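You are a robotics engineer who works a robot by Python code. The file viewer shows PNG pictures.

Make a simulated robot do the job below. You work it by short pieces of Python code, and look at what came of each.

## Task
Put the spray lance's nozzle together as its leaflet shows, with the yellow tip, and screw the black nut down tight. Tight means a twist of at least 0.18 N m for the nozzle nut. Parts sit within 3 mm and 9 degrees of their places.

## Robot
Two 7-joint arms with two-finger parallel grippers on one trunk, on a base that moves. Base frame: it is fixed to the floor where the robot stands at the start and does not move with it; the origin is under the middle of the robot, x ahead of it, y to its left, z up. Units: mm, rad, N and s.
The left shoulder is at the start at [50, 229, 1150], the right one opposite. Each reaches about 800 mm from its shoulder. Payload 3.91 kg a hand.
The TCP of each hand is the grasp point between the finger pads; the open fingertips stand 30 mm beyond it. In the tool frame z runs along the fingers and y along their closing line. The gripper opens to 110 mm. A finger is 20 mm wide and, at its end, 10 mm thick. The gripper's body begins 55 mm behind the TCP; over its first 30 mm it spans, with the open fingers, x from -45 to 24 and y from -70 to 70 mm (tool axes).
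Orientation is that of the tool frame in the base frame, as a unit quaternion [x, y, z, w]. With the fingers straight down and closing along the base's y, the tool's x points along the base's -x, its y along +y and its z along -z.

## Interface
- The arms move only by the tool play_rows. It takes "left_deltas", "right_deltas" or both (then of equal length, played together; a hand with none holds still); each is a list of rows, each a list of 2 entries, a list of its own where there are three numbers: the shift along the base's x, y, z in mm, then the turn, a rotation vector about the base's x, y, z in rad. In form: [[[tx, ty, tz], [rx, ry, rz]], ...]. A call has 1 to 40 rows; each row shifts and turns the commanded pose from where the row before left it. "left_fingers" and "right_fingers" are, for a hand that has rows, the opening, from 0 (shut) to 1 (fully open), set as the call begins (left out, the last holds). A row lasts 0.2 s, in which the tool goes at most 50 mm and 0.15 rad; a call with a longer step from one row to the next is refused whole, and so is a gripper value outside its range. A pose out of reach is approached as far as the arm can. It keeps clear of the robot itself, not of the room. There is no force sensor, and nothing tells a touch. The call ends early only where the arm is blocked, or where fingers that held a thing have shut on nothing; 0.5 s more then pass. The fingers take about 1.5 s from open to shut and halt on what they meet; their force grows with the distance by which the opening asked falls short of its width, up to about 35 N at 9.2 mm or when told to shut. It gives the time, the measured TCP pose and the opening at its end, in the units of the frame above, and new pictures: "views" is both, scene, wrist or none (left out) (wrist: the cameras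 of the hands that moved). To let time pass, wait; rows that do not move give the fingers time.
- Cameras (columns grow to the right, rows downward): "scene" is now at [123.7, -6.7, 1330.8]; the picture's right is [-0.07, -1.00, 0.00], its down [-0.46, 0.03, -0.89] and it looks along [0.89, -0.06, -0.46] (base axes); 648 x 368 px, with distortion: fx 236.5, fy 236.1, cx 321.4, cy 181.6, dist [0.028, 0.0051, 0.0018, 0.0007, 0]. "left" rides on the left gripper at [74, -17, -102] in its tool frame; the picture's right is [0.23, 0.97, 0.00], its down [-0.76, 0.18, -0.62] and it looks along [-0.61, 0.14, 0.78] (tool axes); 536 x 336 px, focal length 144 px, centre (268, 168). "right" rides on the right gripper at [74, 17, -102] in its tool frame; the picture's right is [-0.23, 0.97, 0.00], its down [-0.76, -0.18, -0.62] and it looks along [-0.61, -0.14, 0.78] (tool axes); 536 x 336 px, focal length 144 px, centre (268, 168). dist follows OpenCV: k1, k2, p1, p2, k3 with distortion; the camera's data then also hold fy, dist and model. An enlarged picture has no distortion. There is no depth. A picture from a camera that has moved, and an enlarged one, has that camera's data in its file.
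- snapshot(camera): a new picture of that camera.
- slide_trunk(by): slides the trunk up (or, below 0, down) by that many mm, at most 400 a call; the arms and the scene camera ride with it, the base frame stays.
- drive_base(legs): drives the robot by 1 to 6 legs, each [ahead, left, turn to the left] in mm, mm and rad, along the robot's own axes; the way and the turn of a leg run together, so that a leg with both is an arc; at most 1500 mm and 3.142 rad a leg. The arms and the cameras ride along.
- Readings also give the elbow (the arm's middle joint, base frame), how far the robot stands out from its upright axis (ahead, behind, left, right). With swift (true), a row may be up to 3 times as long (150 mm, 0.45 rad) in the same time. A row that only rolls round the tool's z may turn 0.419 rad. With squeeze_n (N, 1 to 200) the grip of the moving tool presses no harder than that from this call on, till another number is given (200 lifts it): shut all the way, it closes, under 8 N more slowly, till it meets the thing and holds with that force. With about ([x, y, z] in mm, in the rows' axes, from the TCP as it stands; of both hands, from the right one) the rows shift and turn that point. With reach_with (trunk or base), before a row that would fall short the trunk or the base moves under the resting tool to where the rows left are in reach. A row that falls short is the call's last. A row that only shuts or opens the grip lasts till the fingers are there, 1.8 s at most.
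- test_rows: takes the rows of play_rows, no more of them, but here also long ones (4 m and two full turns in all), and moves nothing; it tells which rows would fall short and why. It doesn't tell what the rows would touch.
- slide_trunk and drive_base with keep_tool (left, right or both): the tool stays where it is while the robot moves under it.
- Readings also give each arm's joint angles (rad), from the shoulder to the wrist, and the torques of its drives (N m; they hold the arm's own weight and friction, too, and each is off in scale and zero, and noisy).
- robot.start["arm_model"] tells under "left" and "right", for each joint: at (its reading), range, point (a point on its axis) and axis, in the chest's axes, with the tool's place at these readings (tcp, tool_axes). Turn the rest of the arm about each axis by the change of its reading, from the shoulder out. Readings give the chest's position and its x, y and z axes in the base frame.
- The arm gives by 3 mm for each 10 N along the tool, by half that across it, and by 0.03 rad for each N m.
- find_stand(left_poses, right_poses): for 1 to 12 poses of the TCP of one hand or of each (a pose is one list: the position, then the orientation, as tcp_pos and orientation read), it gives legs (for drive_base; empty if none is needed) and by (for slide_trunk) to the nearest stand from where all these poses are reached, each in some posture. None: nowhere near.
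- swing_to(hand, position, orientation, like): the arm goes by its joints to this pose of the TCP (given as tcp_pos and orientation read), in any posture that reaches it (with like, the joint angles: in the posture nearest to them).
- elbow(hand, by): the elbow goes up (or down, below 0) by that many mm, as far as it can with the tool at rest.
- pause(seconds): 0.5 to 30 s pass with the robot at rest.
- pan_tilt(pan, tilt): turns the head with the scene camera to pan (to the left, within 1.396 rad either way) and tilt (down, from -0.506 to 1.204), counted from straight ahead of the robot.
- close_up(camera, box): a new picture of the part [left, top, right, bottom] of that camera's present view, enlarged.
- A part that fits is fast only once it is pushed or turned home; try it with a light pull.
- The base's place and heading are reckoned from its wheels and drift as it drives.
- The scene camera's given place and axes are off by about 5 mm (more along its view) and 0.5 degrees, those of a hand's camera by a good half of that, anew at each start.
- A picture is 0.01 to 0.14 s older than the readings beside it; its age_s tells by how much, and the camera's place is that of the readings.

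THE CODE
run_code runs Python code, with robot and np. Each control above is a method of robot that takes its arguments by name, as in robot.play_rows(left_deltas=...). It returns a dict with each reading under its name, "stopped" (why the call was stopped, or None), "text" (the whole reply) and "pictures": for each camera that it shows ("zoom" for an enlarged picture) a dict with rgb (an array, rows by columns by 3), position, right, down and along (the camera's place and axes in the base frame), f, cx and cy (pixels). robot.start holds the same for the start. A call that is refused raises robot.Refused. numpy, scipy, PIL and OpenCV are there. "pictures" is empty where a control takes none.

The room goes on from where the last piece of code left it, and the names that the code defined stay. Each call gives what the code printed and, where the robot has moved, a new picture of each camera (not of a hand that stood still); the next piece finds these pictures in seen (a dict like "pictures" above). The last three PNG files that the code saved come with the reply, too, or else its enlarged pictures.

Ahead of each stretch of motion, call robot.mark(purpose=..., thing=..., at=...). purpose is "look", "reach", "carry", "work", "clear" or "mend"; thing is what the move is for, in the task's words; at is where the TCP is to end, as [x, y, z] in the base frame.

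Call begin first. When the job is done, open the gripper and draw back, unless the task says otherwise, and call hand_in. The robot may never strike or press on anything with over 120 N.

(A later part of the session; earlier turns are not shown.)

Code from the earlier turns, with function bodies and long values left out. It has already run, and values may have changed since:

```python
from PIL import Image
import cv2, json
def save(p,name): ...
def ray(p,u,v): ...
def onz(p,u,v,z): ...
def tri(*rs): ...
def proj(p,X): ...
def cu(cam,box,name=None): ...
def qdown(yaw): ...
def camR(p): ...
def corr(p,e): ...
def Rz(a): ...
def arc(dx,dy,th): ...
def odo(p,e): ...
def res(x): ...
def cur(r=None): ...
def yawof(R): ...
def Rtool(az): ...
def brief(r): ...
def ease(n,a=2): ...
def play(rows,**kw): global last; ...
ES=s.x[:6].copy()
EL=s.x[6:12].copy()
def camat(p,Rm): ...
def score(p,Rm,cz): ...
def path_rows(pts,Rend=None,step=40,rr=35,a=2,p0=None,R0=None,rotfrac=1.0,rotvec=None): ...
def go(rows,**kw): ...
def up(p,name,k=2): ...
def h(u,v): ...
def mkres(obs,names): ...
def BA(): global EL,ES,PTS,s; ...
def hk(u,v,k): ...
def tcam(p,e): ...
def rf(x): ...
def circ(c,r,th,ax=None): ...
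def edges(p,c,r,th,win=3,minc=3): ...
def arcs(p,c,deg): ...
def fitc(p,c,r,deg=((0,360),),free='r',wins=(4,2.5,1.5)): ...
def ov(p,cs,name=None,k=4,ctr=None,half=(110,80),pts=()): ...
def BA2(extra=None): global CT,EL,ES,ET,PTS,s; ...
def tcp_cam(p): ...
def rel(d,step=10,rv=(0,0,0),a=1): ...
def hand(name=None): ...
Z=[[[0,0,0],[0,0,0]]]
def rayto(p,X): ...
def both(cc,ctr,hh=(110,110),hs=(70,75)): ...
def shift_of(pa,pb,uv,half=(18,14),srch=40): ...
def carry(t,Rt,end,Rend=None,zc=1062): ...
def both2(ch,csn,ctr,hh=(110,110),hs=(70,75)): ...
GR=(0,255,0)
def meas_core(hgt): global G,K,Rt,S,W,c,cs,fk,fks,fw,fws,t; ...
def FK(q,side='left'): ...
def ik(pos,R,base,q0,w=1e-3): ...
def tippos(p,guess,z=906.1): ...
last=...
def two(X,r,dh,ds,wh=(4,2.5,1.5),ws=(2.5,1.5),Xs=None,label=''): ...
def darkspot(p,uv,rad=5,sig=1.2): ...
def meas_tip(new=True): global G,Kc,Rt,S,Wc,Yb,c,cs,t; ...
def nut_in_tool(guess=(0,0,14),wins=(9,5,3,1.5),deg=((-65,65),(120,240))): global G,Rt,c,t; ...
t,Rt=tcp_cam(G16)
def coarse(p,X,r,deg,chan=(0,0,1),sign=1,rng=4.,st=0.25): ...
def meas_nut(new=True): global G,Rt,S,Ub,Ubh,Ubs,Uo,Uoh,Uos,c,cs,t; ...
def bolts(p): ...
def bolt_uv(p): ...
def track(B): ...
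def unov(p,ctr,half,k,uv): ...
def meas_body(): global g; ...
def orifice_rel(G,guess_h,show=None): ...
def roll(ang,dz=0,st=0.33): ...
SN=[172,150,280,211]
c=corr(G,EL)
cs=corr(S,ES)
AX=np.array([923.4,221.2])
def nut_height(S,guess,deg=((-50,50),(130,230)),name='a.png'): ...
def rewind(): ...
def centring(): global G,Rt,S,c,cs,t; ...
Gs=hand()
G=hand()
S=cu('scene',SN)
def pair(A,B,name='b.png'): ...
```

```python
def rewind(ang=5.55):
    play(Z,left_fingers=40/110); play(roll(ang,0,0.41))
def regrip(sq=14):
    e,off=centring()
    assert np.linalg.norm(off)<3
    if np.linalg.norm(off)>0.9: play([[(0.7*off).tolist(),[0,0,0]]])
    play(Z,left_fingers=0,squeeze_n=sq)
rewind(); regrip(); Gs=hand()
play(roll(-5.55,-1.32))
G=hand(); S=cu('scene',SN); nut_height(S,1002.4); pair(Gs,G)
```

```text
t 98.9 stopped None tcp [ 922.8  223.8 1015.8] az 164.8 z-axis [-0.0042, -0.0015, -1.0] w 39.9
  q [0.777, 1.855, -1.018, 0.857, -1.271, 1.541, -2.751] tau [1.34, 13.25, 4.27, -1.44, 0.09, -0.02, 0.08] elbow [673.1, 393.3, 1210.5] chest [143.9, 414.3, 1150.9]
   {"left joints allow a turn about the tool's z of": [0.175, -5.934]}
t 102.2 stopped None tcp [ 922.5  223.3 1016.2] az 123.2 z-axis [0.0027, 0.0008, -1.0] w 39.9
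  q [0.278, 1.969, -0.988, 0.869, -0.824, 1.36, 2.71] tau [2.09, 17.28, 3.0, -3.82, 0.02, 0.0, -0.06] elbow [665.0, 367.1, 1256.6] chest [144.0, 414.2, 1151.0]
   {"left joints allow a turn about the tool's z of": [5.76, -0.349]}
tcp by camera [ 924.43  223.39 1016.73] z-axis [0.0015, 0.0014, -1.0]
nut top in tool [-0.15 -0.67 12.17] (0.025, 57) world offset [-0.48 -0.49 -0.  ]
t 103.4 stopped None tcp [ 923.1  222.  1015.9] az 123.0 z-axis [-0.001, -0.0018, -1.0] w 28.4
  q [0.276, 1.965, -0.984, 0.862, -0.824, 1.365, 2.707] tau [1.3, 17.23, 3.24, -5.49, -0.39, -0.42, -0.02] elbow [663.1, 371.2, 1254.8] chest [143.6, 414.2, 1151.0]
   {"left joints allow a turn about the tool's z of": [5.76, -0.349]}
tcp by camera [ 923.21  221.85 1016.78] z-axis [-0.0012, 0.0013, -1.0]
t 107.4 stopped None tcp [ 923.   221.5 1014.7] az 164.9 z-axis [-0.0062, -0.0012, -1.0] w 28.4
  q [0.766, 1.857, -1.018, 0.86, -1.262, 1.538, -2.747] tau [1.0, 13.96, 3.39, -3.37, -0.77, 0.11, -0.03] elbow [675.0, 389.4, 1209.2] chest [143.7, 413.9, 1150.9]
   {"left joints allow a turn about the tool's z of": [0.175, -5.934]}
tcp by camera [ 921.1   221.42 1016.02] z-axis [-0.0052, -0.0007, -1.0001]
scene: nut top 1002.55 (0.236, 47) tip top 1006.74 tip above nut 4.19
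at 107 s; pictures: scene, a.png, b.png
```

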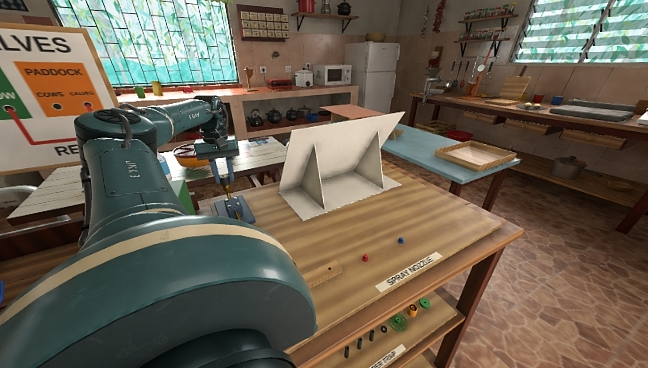

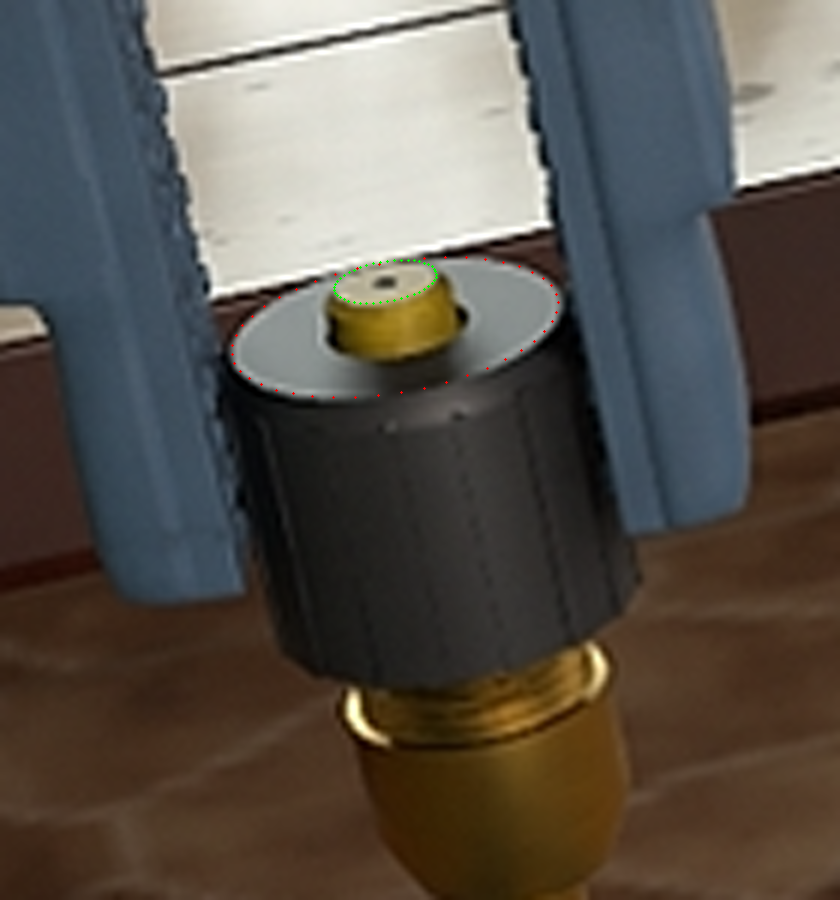

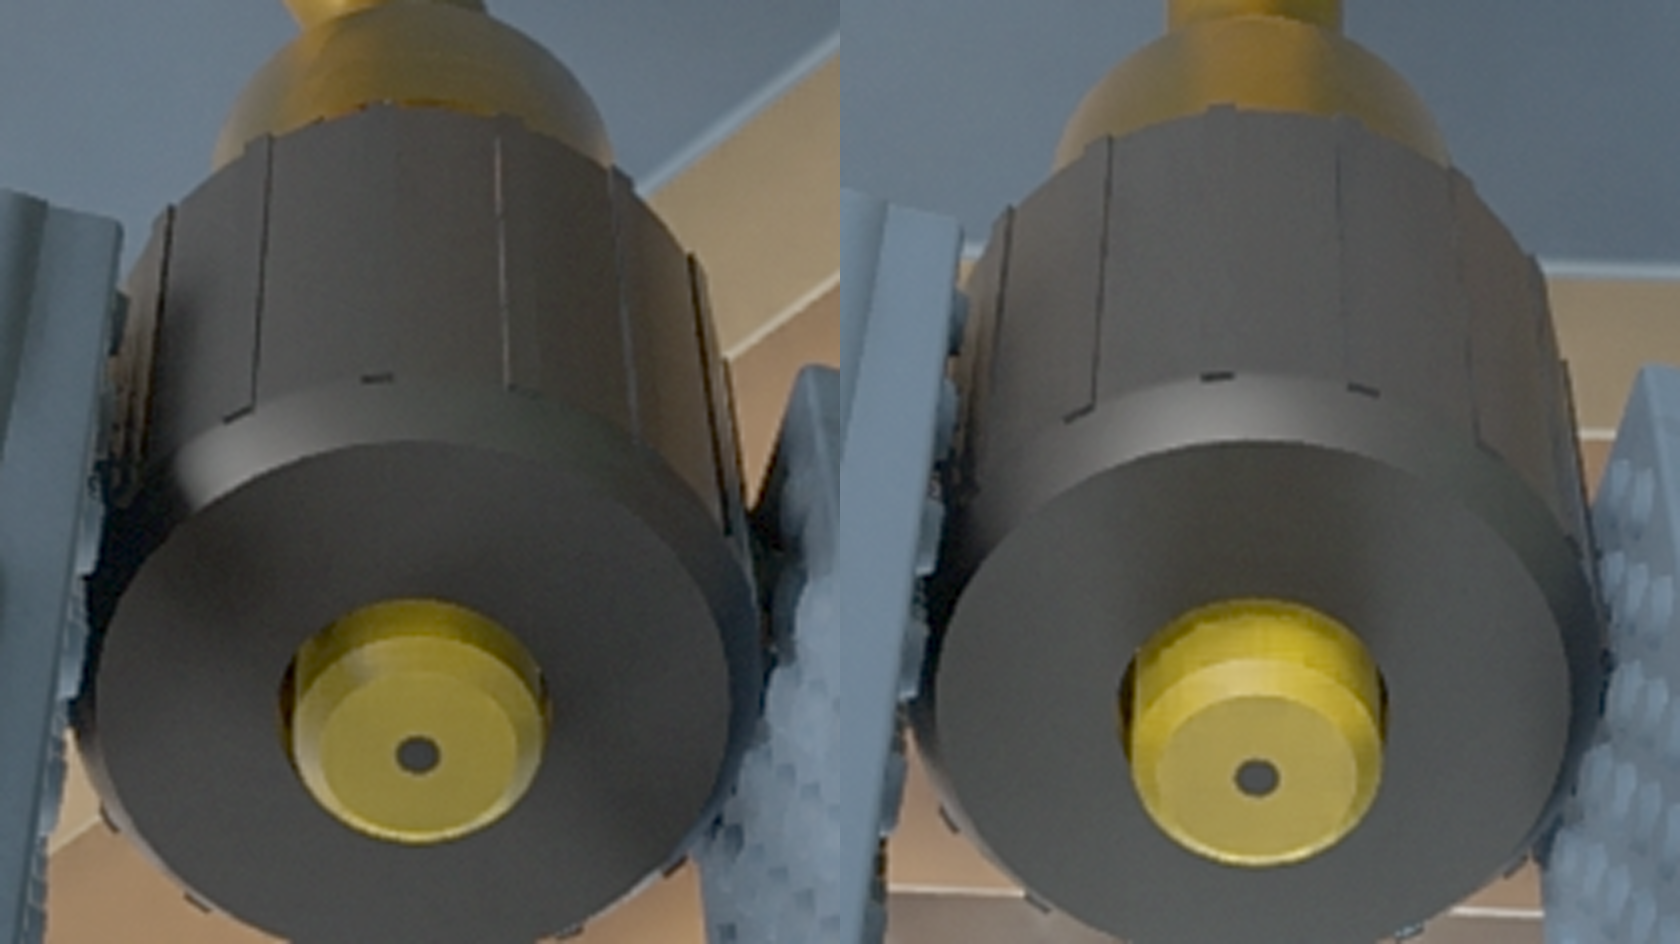

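```python
rewind(); regrip(11); Gs=hand(); turned=0
for a_ in (3.3,2.25):
    play(roll(-a_,-a_*0.239)); turned+=a_
    if last['left_joint torques'][6]<-0.15: break
G=hand(); S=cu('scene',SN); nut_height(S,1002.5-turned*0.239,deg=((-60,60),(100,140),(220,260))); pair(Gs,G)
```

```text
t 108.0 stopped None tcp [ 922.4  224.3 1015.2] az 164.8 z-axis [0.0017, -0.0022, -1.0] w 40.4
  q [0.773, 1.866, -1.033, 0.873, -1.255, 1.524, -2.749] tau [0.9, 13.14, 4.44, -1.83, 0.04, 0.01, 0.09] elbow [674.4, 396.0, 1209.9] chest [144.0, 414.2, 1150.9]
   {"left joints allow a turn about the tool's z of": [0.175, -5.934]}
t 111.5 stopped None tcp [ 922.9  221.7 1014.3] az 123.1 z-axis [0.0037, 0.0026, -1.0] w 40.4
  q [0.269, 1.974, -0.988, 0.88, -0.819, 1.349, 2.714] tau [1.22, 16.56, 3.1, -4.28, 0.0, 0.12, 0.0] elbow [665.1, 367.6, 1255.2] chest [143.0, 415.0, 1149.5]
   {"left joints allow a turn about the tool's z of": [5.76, -0.349]}
tcp by camera [ 921.59  221.44 1015.59] z-axis [0.0038, 0.0005, -1.0001]
nut top in tool [-0.31  0.22 11.38] (0.024, 56) world offset [ 0.35 -0.14  0.  ]
t 112.7 stopped None tcp [ 922.7  222.1 1014.7] az 122.8 z-axis [0.0008, -0.0027, -1.0] w 28.3
  q [0.274, 1.97, -0.991, 0.873, -0.815, 1.353, 2.702] tau [1.35, 16.54, 3.34, -4.08, 0.13, 0.07, 0.11] elbow [661.7, 370.2, 1253.6] chest [143.0, 415.0, 1149.5]
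   {"left joints allow a turn about the tool's z of": [5.76, -0.349]}
tcp by camera [ 923.38  222.96 1014.27] z-axis [0.0016, -0.0033, -1.0]
t 115.3 stopped None tcp [ 922.7  221.9 1012.8] az -66.4 z-axis [0.0023, -0.0039, -1.0] w 28.3
  q [0.616, 1.89, -1.002, 0.873, -1.136, 1.47, -0.517] tau [1.29, 15.72, 3.37, -2.58, -0.34, 0.47, -0.05] elbow [669.1, 388.0, 1223.7] chest [143.5, 413.7, 1151.0]
   {"left joints allow a turn about the tool's z of": [2.443, -3.665]}
t 117.2 stopped None tcp [ 922.4  222.4 1012.4] az 164.8 z-axis [0.0015, -0.0042, -1.0] w 28.2
  q [0.77, 1.862, -1.03, 0.873, -1.257, 1.524, -2.744] tau [1.05, 13.49, 3.7, -2.11, -0.1, 0.2, -0.03] elbow [673.1, 391.3, 1209.7] chest [143.3, 414.6, 1150.4]
   {"left joints allow a turn about the tool's z of": [0.175, -5.934]}
tcp by camera [ 923.43  221.99 1014.28] z-axis [0.0019, -0.0044, -0.9999]
scene: nut top 1001.05 (0.169, 50) tip top 1006.58 tip above nut 5.53
at 117 s; pictures: scene, a.png, b.png
```

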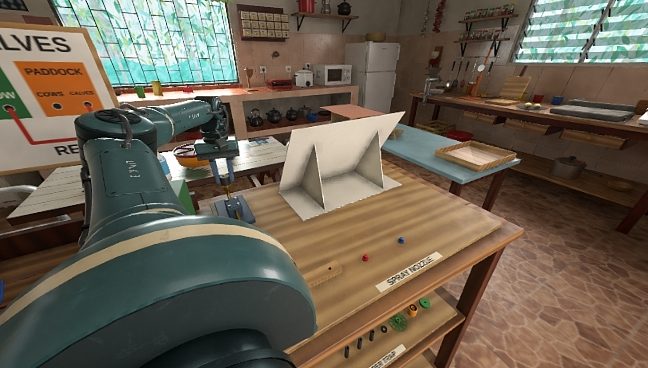

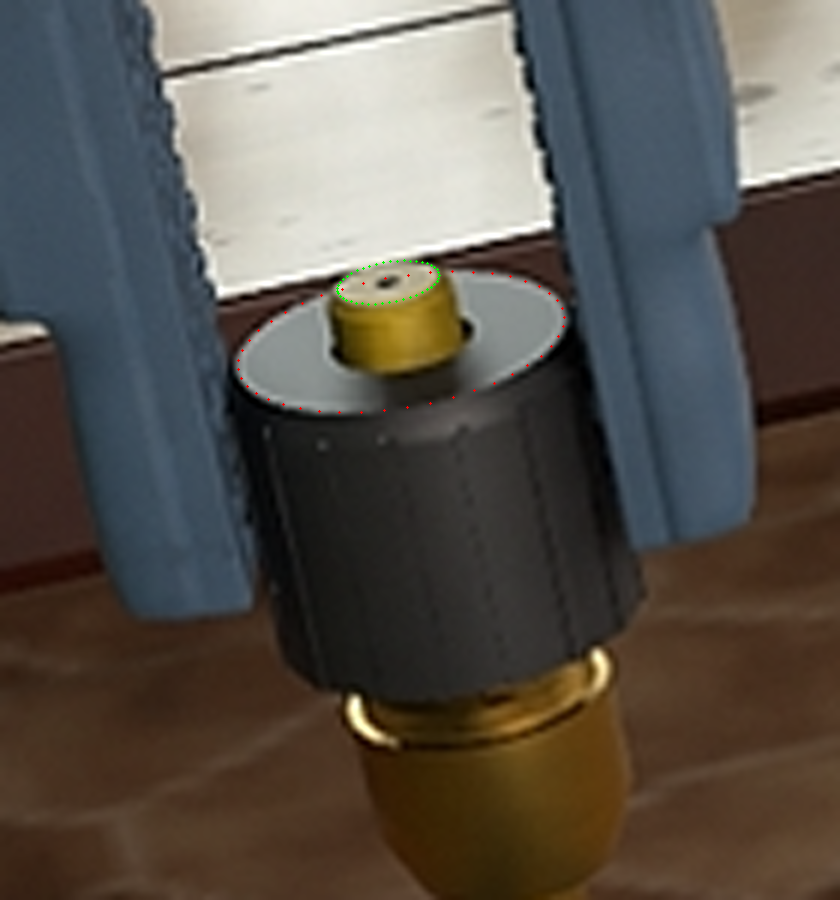

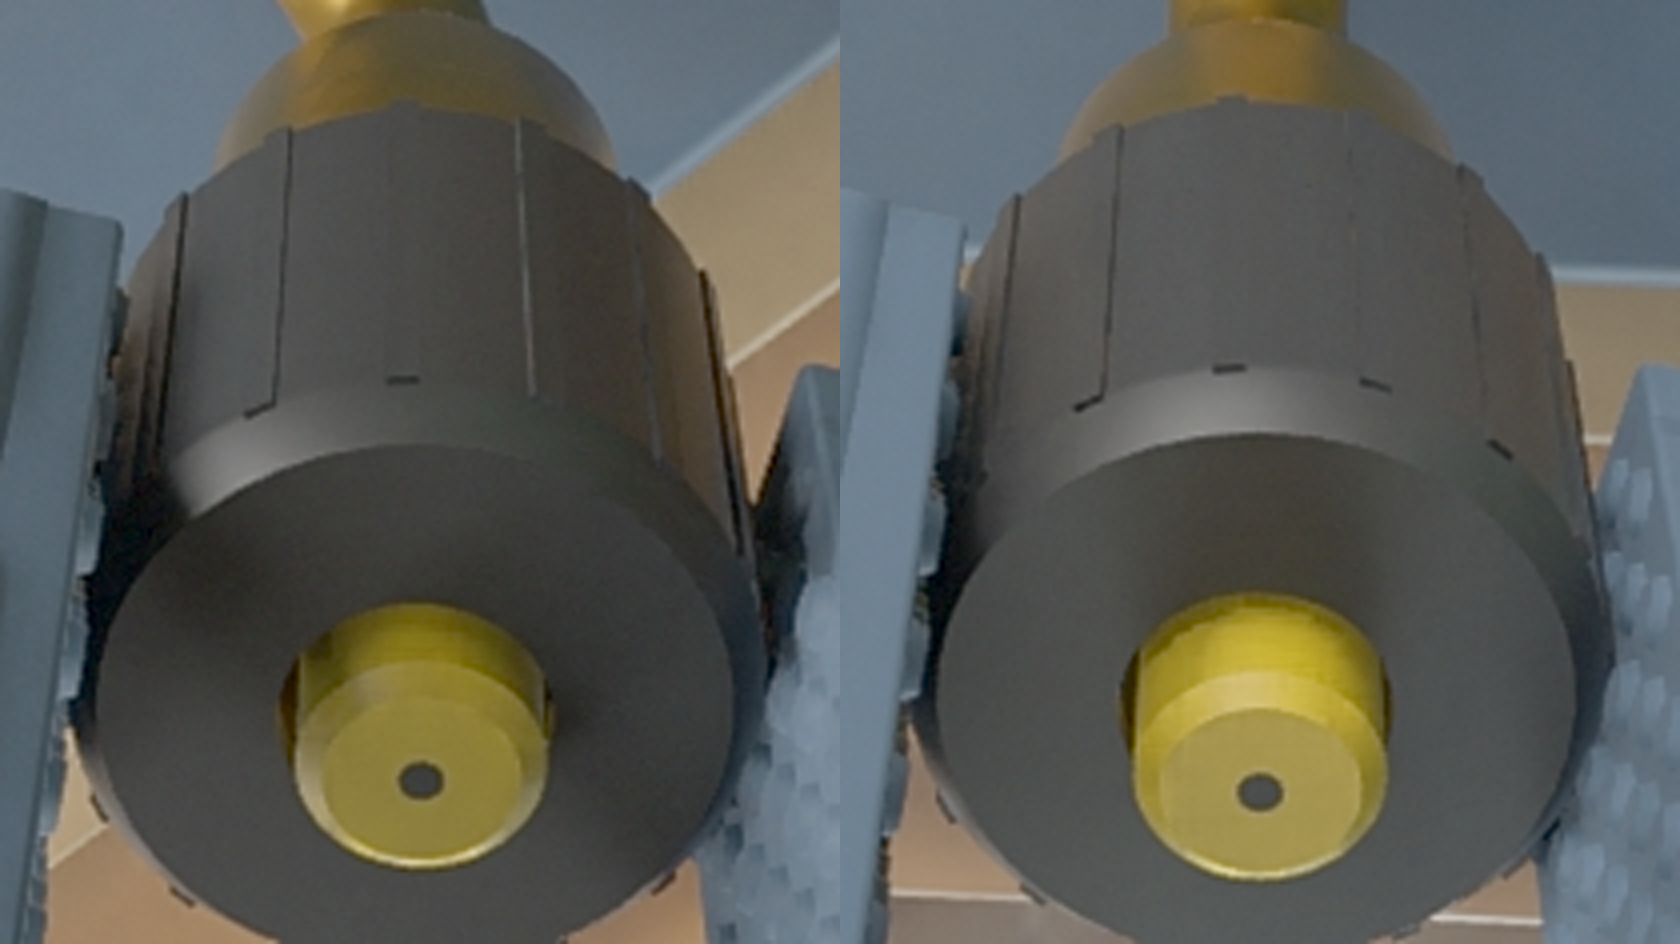

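```python
rewind(); regrip(11); Gs=hand(); turned=0
for a_ in (2.0,1.1,1.1,0.7,0.65):
    play(roll(-a_,-a_*0.239)); turned+=a_
    if last['left_joint torques'][6]<-0.13: break
print('turned',turned)
G=hand(); S=cu('scene',SN); nut_height(S,1001.05-turned*0.2,deg=((-40,40),(100,140),(220,260))); pair(Gs,G)
```

```text
t 117.7 stopped None tcp [ 922.5  222.5 1011.7] az 164.7 z-axis [0.0017, -0.0022, -1.0] w 40.5
  q [0.768, 1.862, -1.03, 0.873, -1.255, 1.522, -2.745] tau [1.63, 13.45, 3.97, -1.77, 0.07, -0.04, 0.03] elbow [673.1, 391.3, 1209.7] chest [143.2, 414.8, 1150.4]
   {"left joints allow a turn about the tool's z of": [0.175, -5.934]}
t 121.2 stopped None tcp [ 924.3  222.  1012.1] az 123.1 z-axis [-0.0016, 0.0054, -1.0] w 40.5
  q [0.29, 1.953, -0.977, 0.859, -0.85, 1.368, 2.717] tau [1.4, 16.44, 3.3, -3.82, -0.08, 0.13, -0.02] elbow [664.4, 365.7, 1250.5] chest [143.2, 414.8, 1150.9]
   {"left joints allow a turn about the tool's z of": [5.76, -0.349]}
tcp by camera [ 923.3   222.87 1013.73] z-axis [0.0, 0.0019, -1.0]
nut top in tool [ 0.29 -0.11 11.07] (0.02, 56) world offset [-0.25  0.19 -0.  ]
t 122.3 stopped None tcp [ 924.   221.8 1012.2] az 122.8 z-axis [-0.0035, 0.0019, -1.0] w 28.3
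  q [0.29, 1.953, -0.977, 0.86, -0.85, 1.368, 2.712] tau [2.04, 17.55, 2.98, -3.85, -0.08, 0.01, 0.04] elbow [664.4, 365.7, 1250.5] chest [143.2, 414.8, 1150.9]
   {"left joints allow a turn about the tool's z of": [5.76, -0.349]}
tcp by camera [ 923.96  221.69 1013.62] z-axis [-0.002, 0.0015, -1.0001]
t 124.3 stopped None tcp [ 922.5  222.4 1011.5] az 8.1 z-axis [-0.0061, 0.0016, -1.0] w 28.3
  q [0.49, 1.906, -0.979, 0.857, -1.04, 1.442, 0.759] tau [1.35, 17.22, 4.39, -4.7, -0.61, -0.58, -0.05] elbow [668.5, 378.7, 1234.1] chest [143.0, 414.7, 1150.8]
   {"left joints allow a turn about the tool's z of": [3.665, -2.269]}
t 125.6 stopped None tcp [ 922.5  222.9 1011.2] az -54.9 z-axis [0.0026, -0.0036, -1.0] w 28.7
  q [0.606, 1.894, -1.005, 0.876, -1.126, 1.463, -0.314] tau [0.98, 15.31, 3.67, -2.38, -0.18, -0.06, -0.19] elbow [674.9, 390.5, 1223.0] chest [143.2, 414.8, 1150.8]
   {"left joints allow a turn about the tool's z of": [2.618, -3.491]}
turned 3.1
tcp by camera [ 923.42  221.94 1013.37] z-axis [0.0012, -0.0039, -0.9999]
scene: nut top 1000.35 (0.119, 27) tip top 1006.52 tip above nut 6.17
at 126 s; pictures: scene, left, a.png, b.png
```

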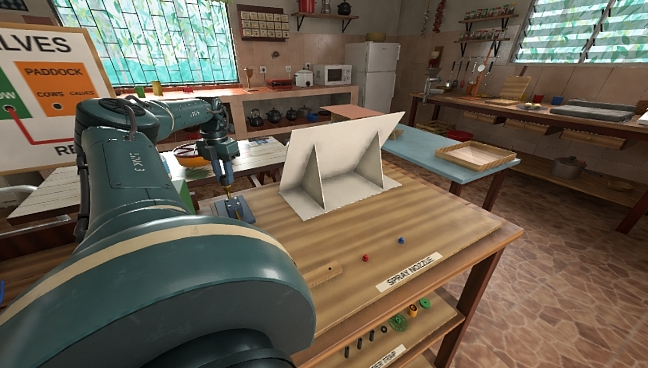

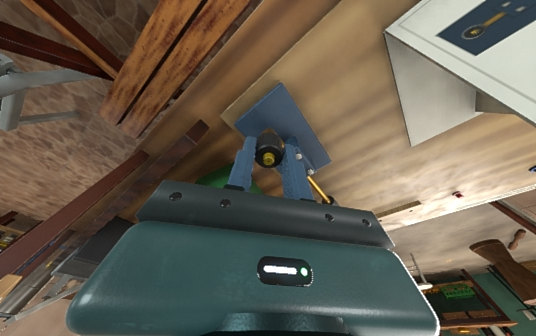

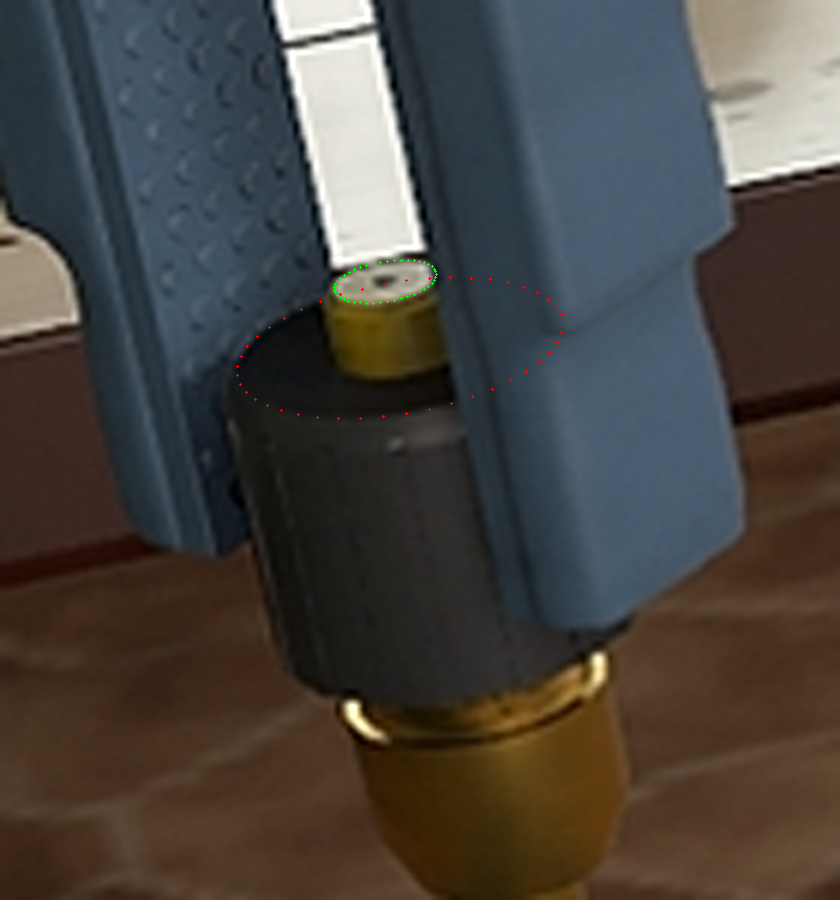

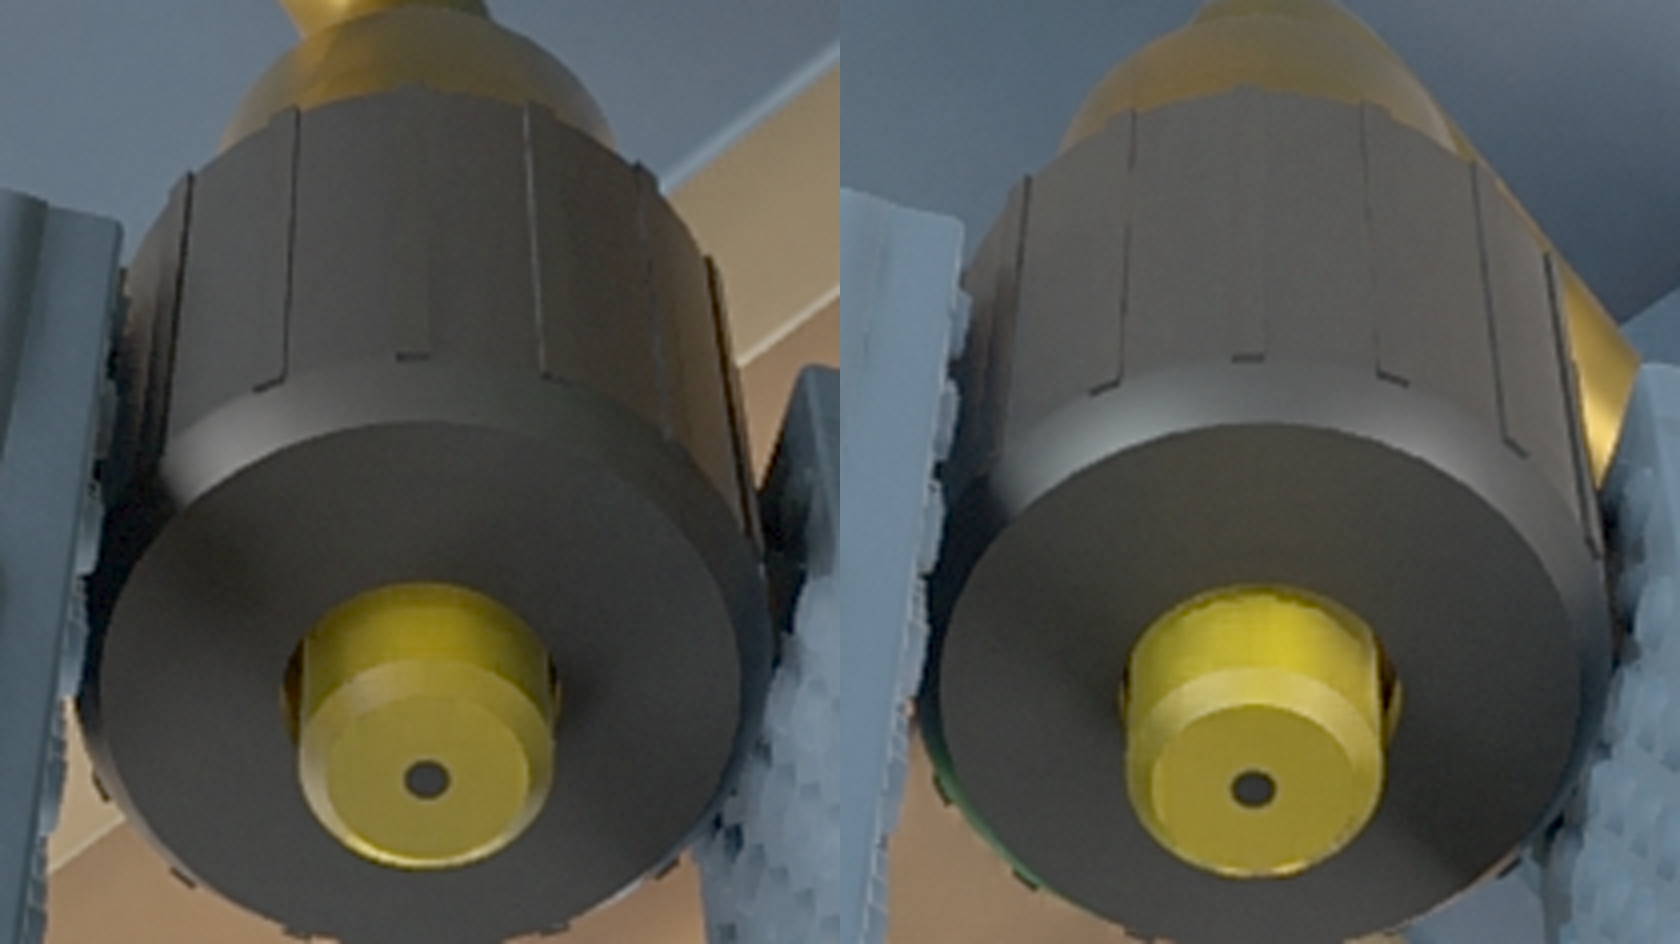

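```python
def tq(n=4):
    v=[robot.pause(seconds=0.5)['left_joint torques'][6] for _ in range(n)]; print('tau7',v,'mean',round(float(np.mean(v)),3)); return np.mean(v)
tq(4)
```

```text
tau7 [0.0, 0.01, 0.02, 0.03] mean 0.015
at 128 s; pictures: scene
```

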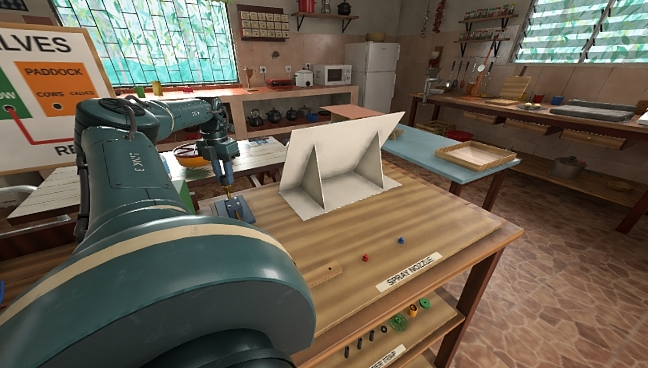

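```python
Gs=hand()
play([[[0,0,-0.02],[0,0,-0.07]]]*2,left_fingers=0,squeeze_n=18)
G=hand(); pair(Gs,G)
```

```text
tcp by camera [ 923.42  221.94 1013.37] z-axis [0.0012, -0.0039, -0.9999]
t 128.4 stopped None tcp [ 922.6  222.9 1011.2] az -62.3 z-axis [0.0014, -0.0055, -1.0] w 28.4
  q [0.614, 1.89, -1.007, 0.873, -1.133, 1.466, -0.447] tau [1.64, 14.63, 3.82, -2.02, -0.22, 0.03, -0.26] elbow [670.3, 387.8, 1221.1] chest [143.1, 414.7, 1150.8]
   {"left joints allow a turn about the tool's z of": [2.443, -4.014]}
tcp by camera [ 923.53  221.57 1013.52] z-axis [0.0002, -0.0052, -0.9999]
at 128 s; pictures: scene, left, b.png
```

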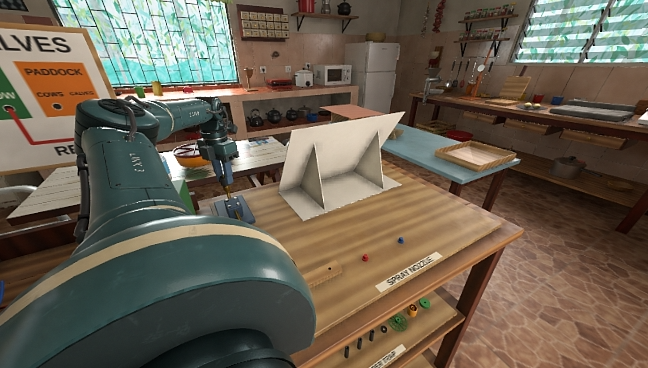

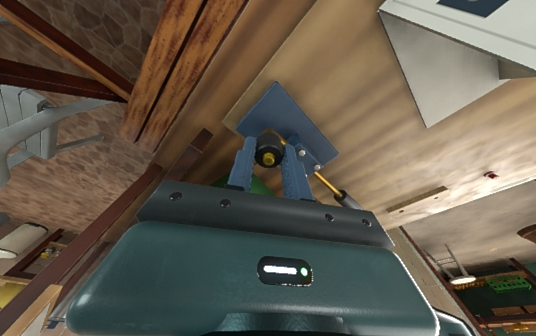

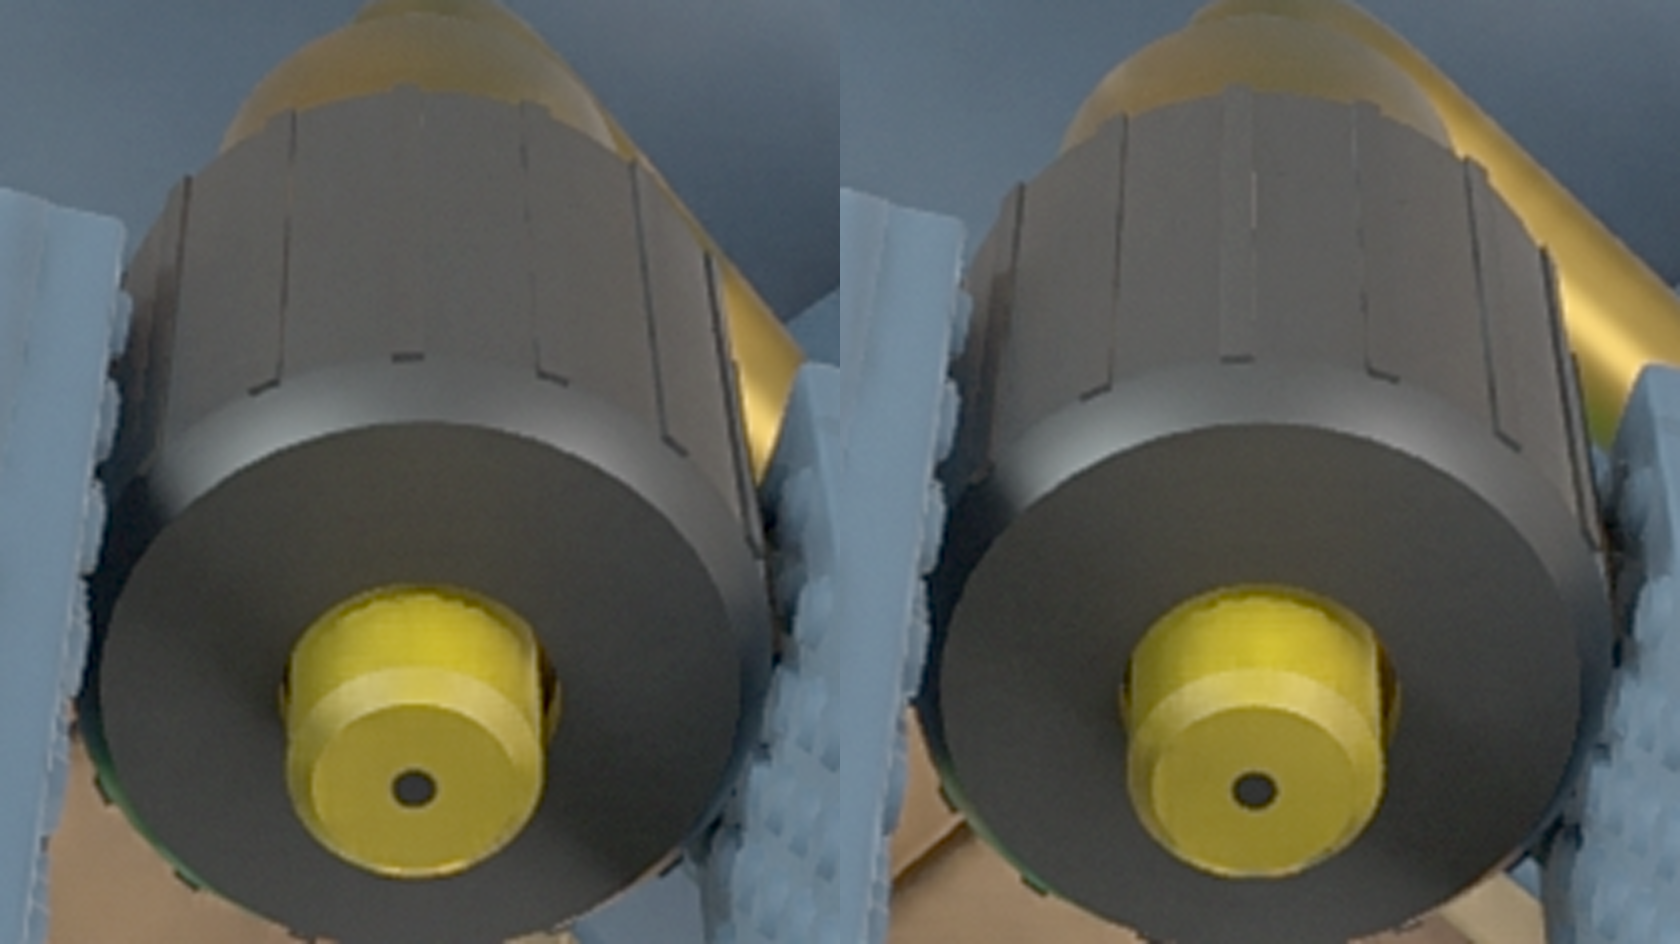

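```python
Gs=G
play([[[0,0,-0.02],[0,0,-0.08]]]*2)
G=hand(); pair(Gs,G)
```

```text
t 129.1 stopped None tcp [ 923.   222.  1011.2] az -71.8 z-axis [0.0004, -0.0028, -1.0] w 28.5
  q [0.621, 1.883, -1.0, 0.864, -1.143, 1.475, -0.614] tau [0.87, 15.02, 3.71, -3.47, -0.54, -0.18, -0.16] elbow [670.2, 386.9, 1219.6] chest [142.9, 414.6, 1150.8]
   {"left joints allow a turn about the tool's z of": [2.269, -3.665]}
tcp by camera [ 924.56  220.06 1013.76] z-axis [-0.0004, -0.0042, -1.0]
at 129 s; pictures: scene, left, b.png
```

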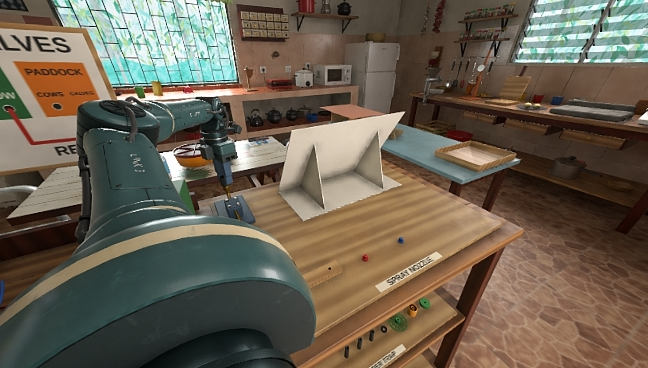

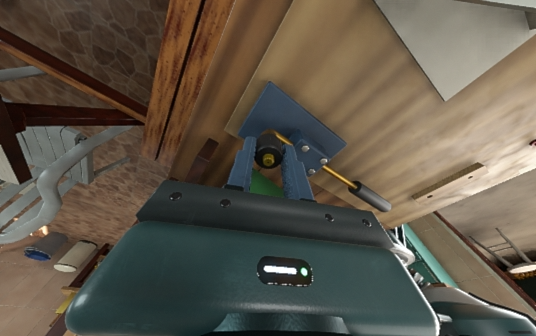

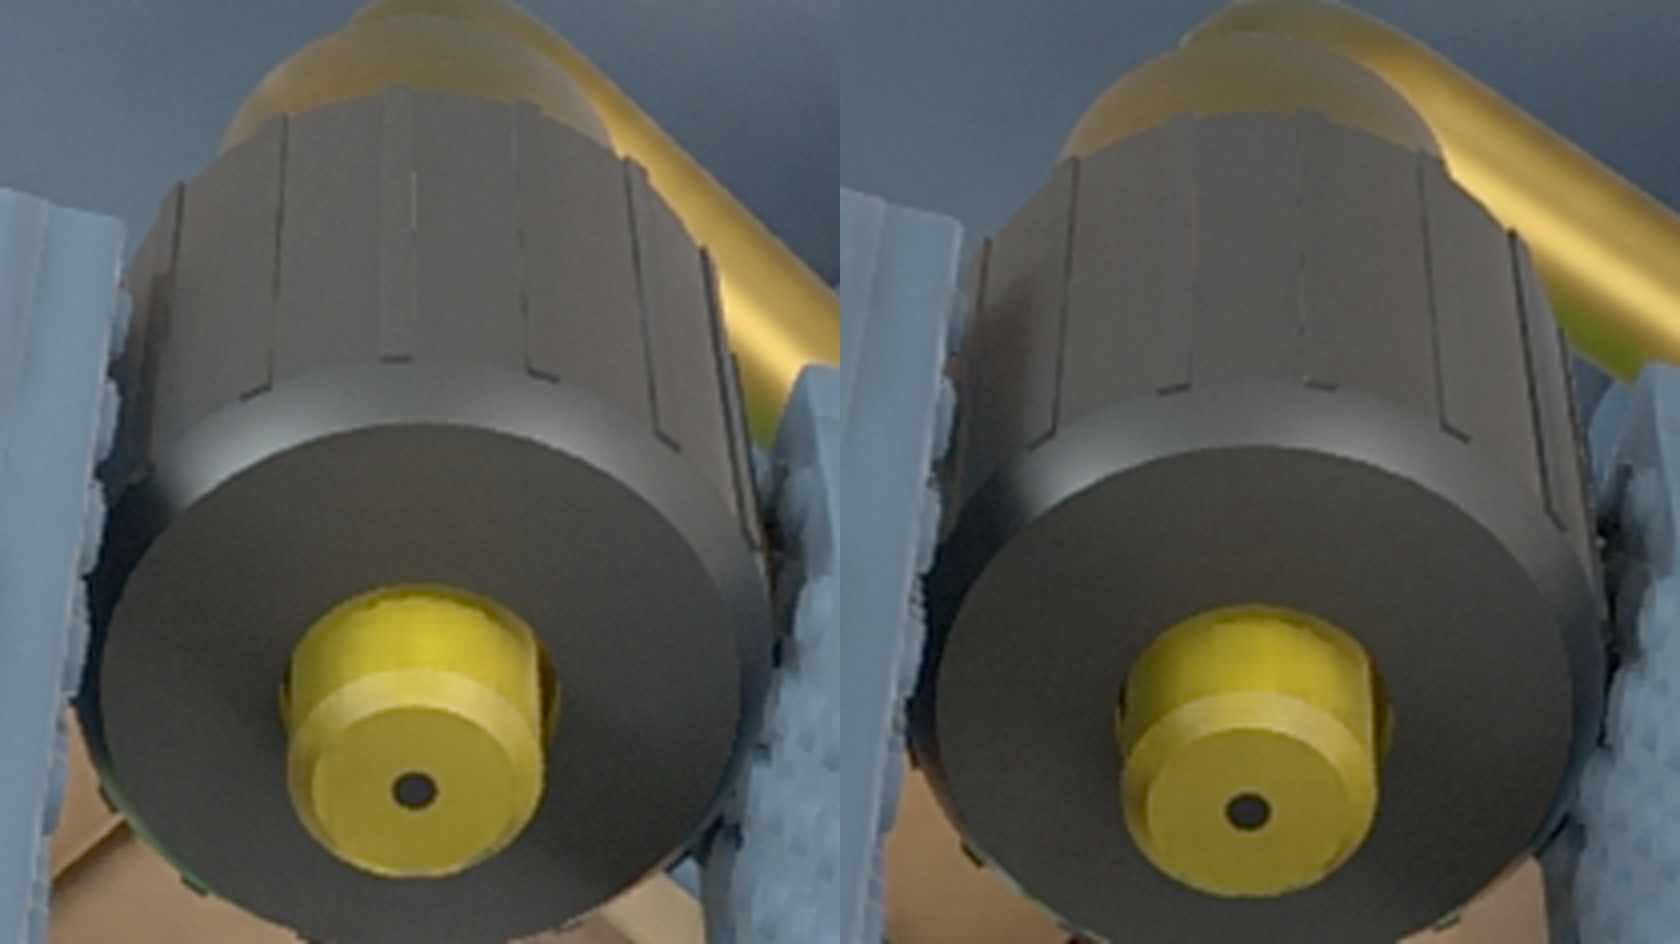

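```python
Gs=G
play(Z+[[[0,0,-0.02],[0,0,-0.08]]]*2,left_fingers=0,squeeze_n=27)
G=hand(); pair(Gs,G)
```

```text
t 130.0 stopped None tcp [ 922.8  222.6 1011.3] az -81.2 z-axis [-0.0039, -0.0046, -1.0] w 27.7
  q [0.632, 1.881, -1.002, 0.862, -1.15, 1.48, -0.777] tau [1.49, 14.81, 3.62, -3.74, -0.47, -0.13, -0.05] elbow [672.7, 383.1, 1220.3] chest [143.0, 414.7, 1150.8]
   {"left joints allow a turn about the tool's z of": [2.269, -3.84]}
tcp by camera [ 923.94  220.88 1011.54] z-axis [-0.0031, -0.0038, -1.0]
at 130 s; pictures: scene, left, b.png
```

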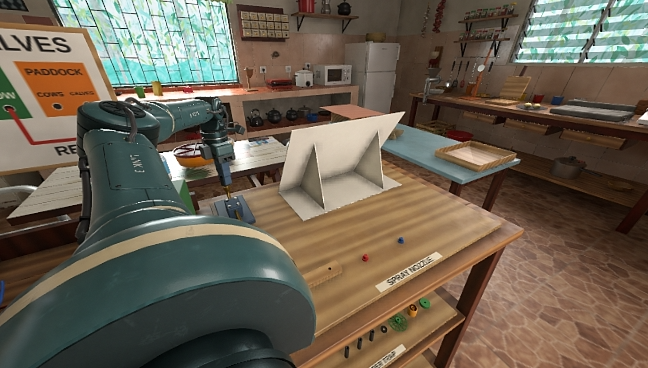

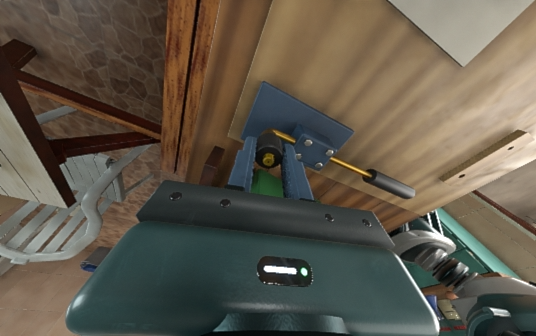

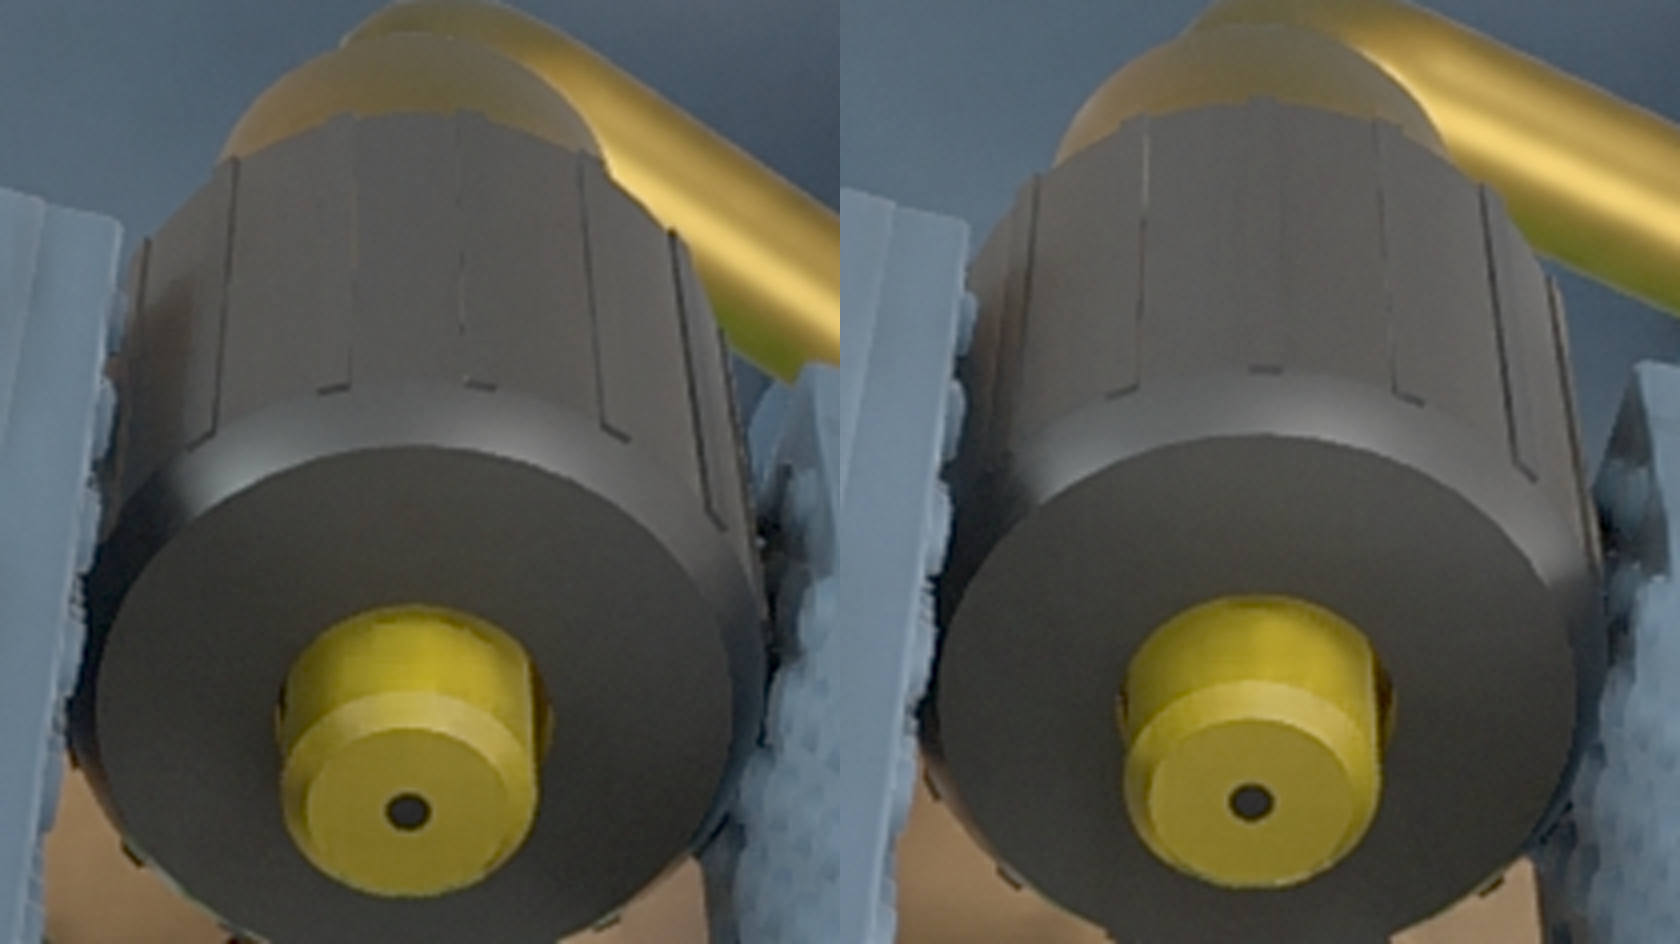

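```python
Gs=G
play([[[0,0,-0.02],[0,0,-0.08]]]*2)
G=hand(); pair(Gs,G)
```

```text
t 130.7 stopped None tcp [ 922.8  222.8 1011.3] az -89.9 z-axis [-0.0014, -0.0014, -1.0] w 27.8
  q [0.637, 1.88, -1.002, 0.864, -1.161, 1.484, -0.925] tau [1.45, 15.2, 3.5, -2.8, -0.56, -0.06, -0.39] elbow [674.2, 388.9, 1222.5] chest [143.0, 414.6, 1150.8]
   {"left joints allow a turn about the tool's z of": [2.094, -4.014]}
tcp by camera [ 923.54  221.88 1012.88] z-axis [-0.0013, 0.0008, -1.0]
at 131 s; pictures: scene, left, b.png
```

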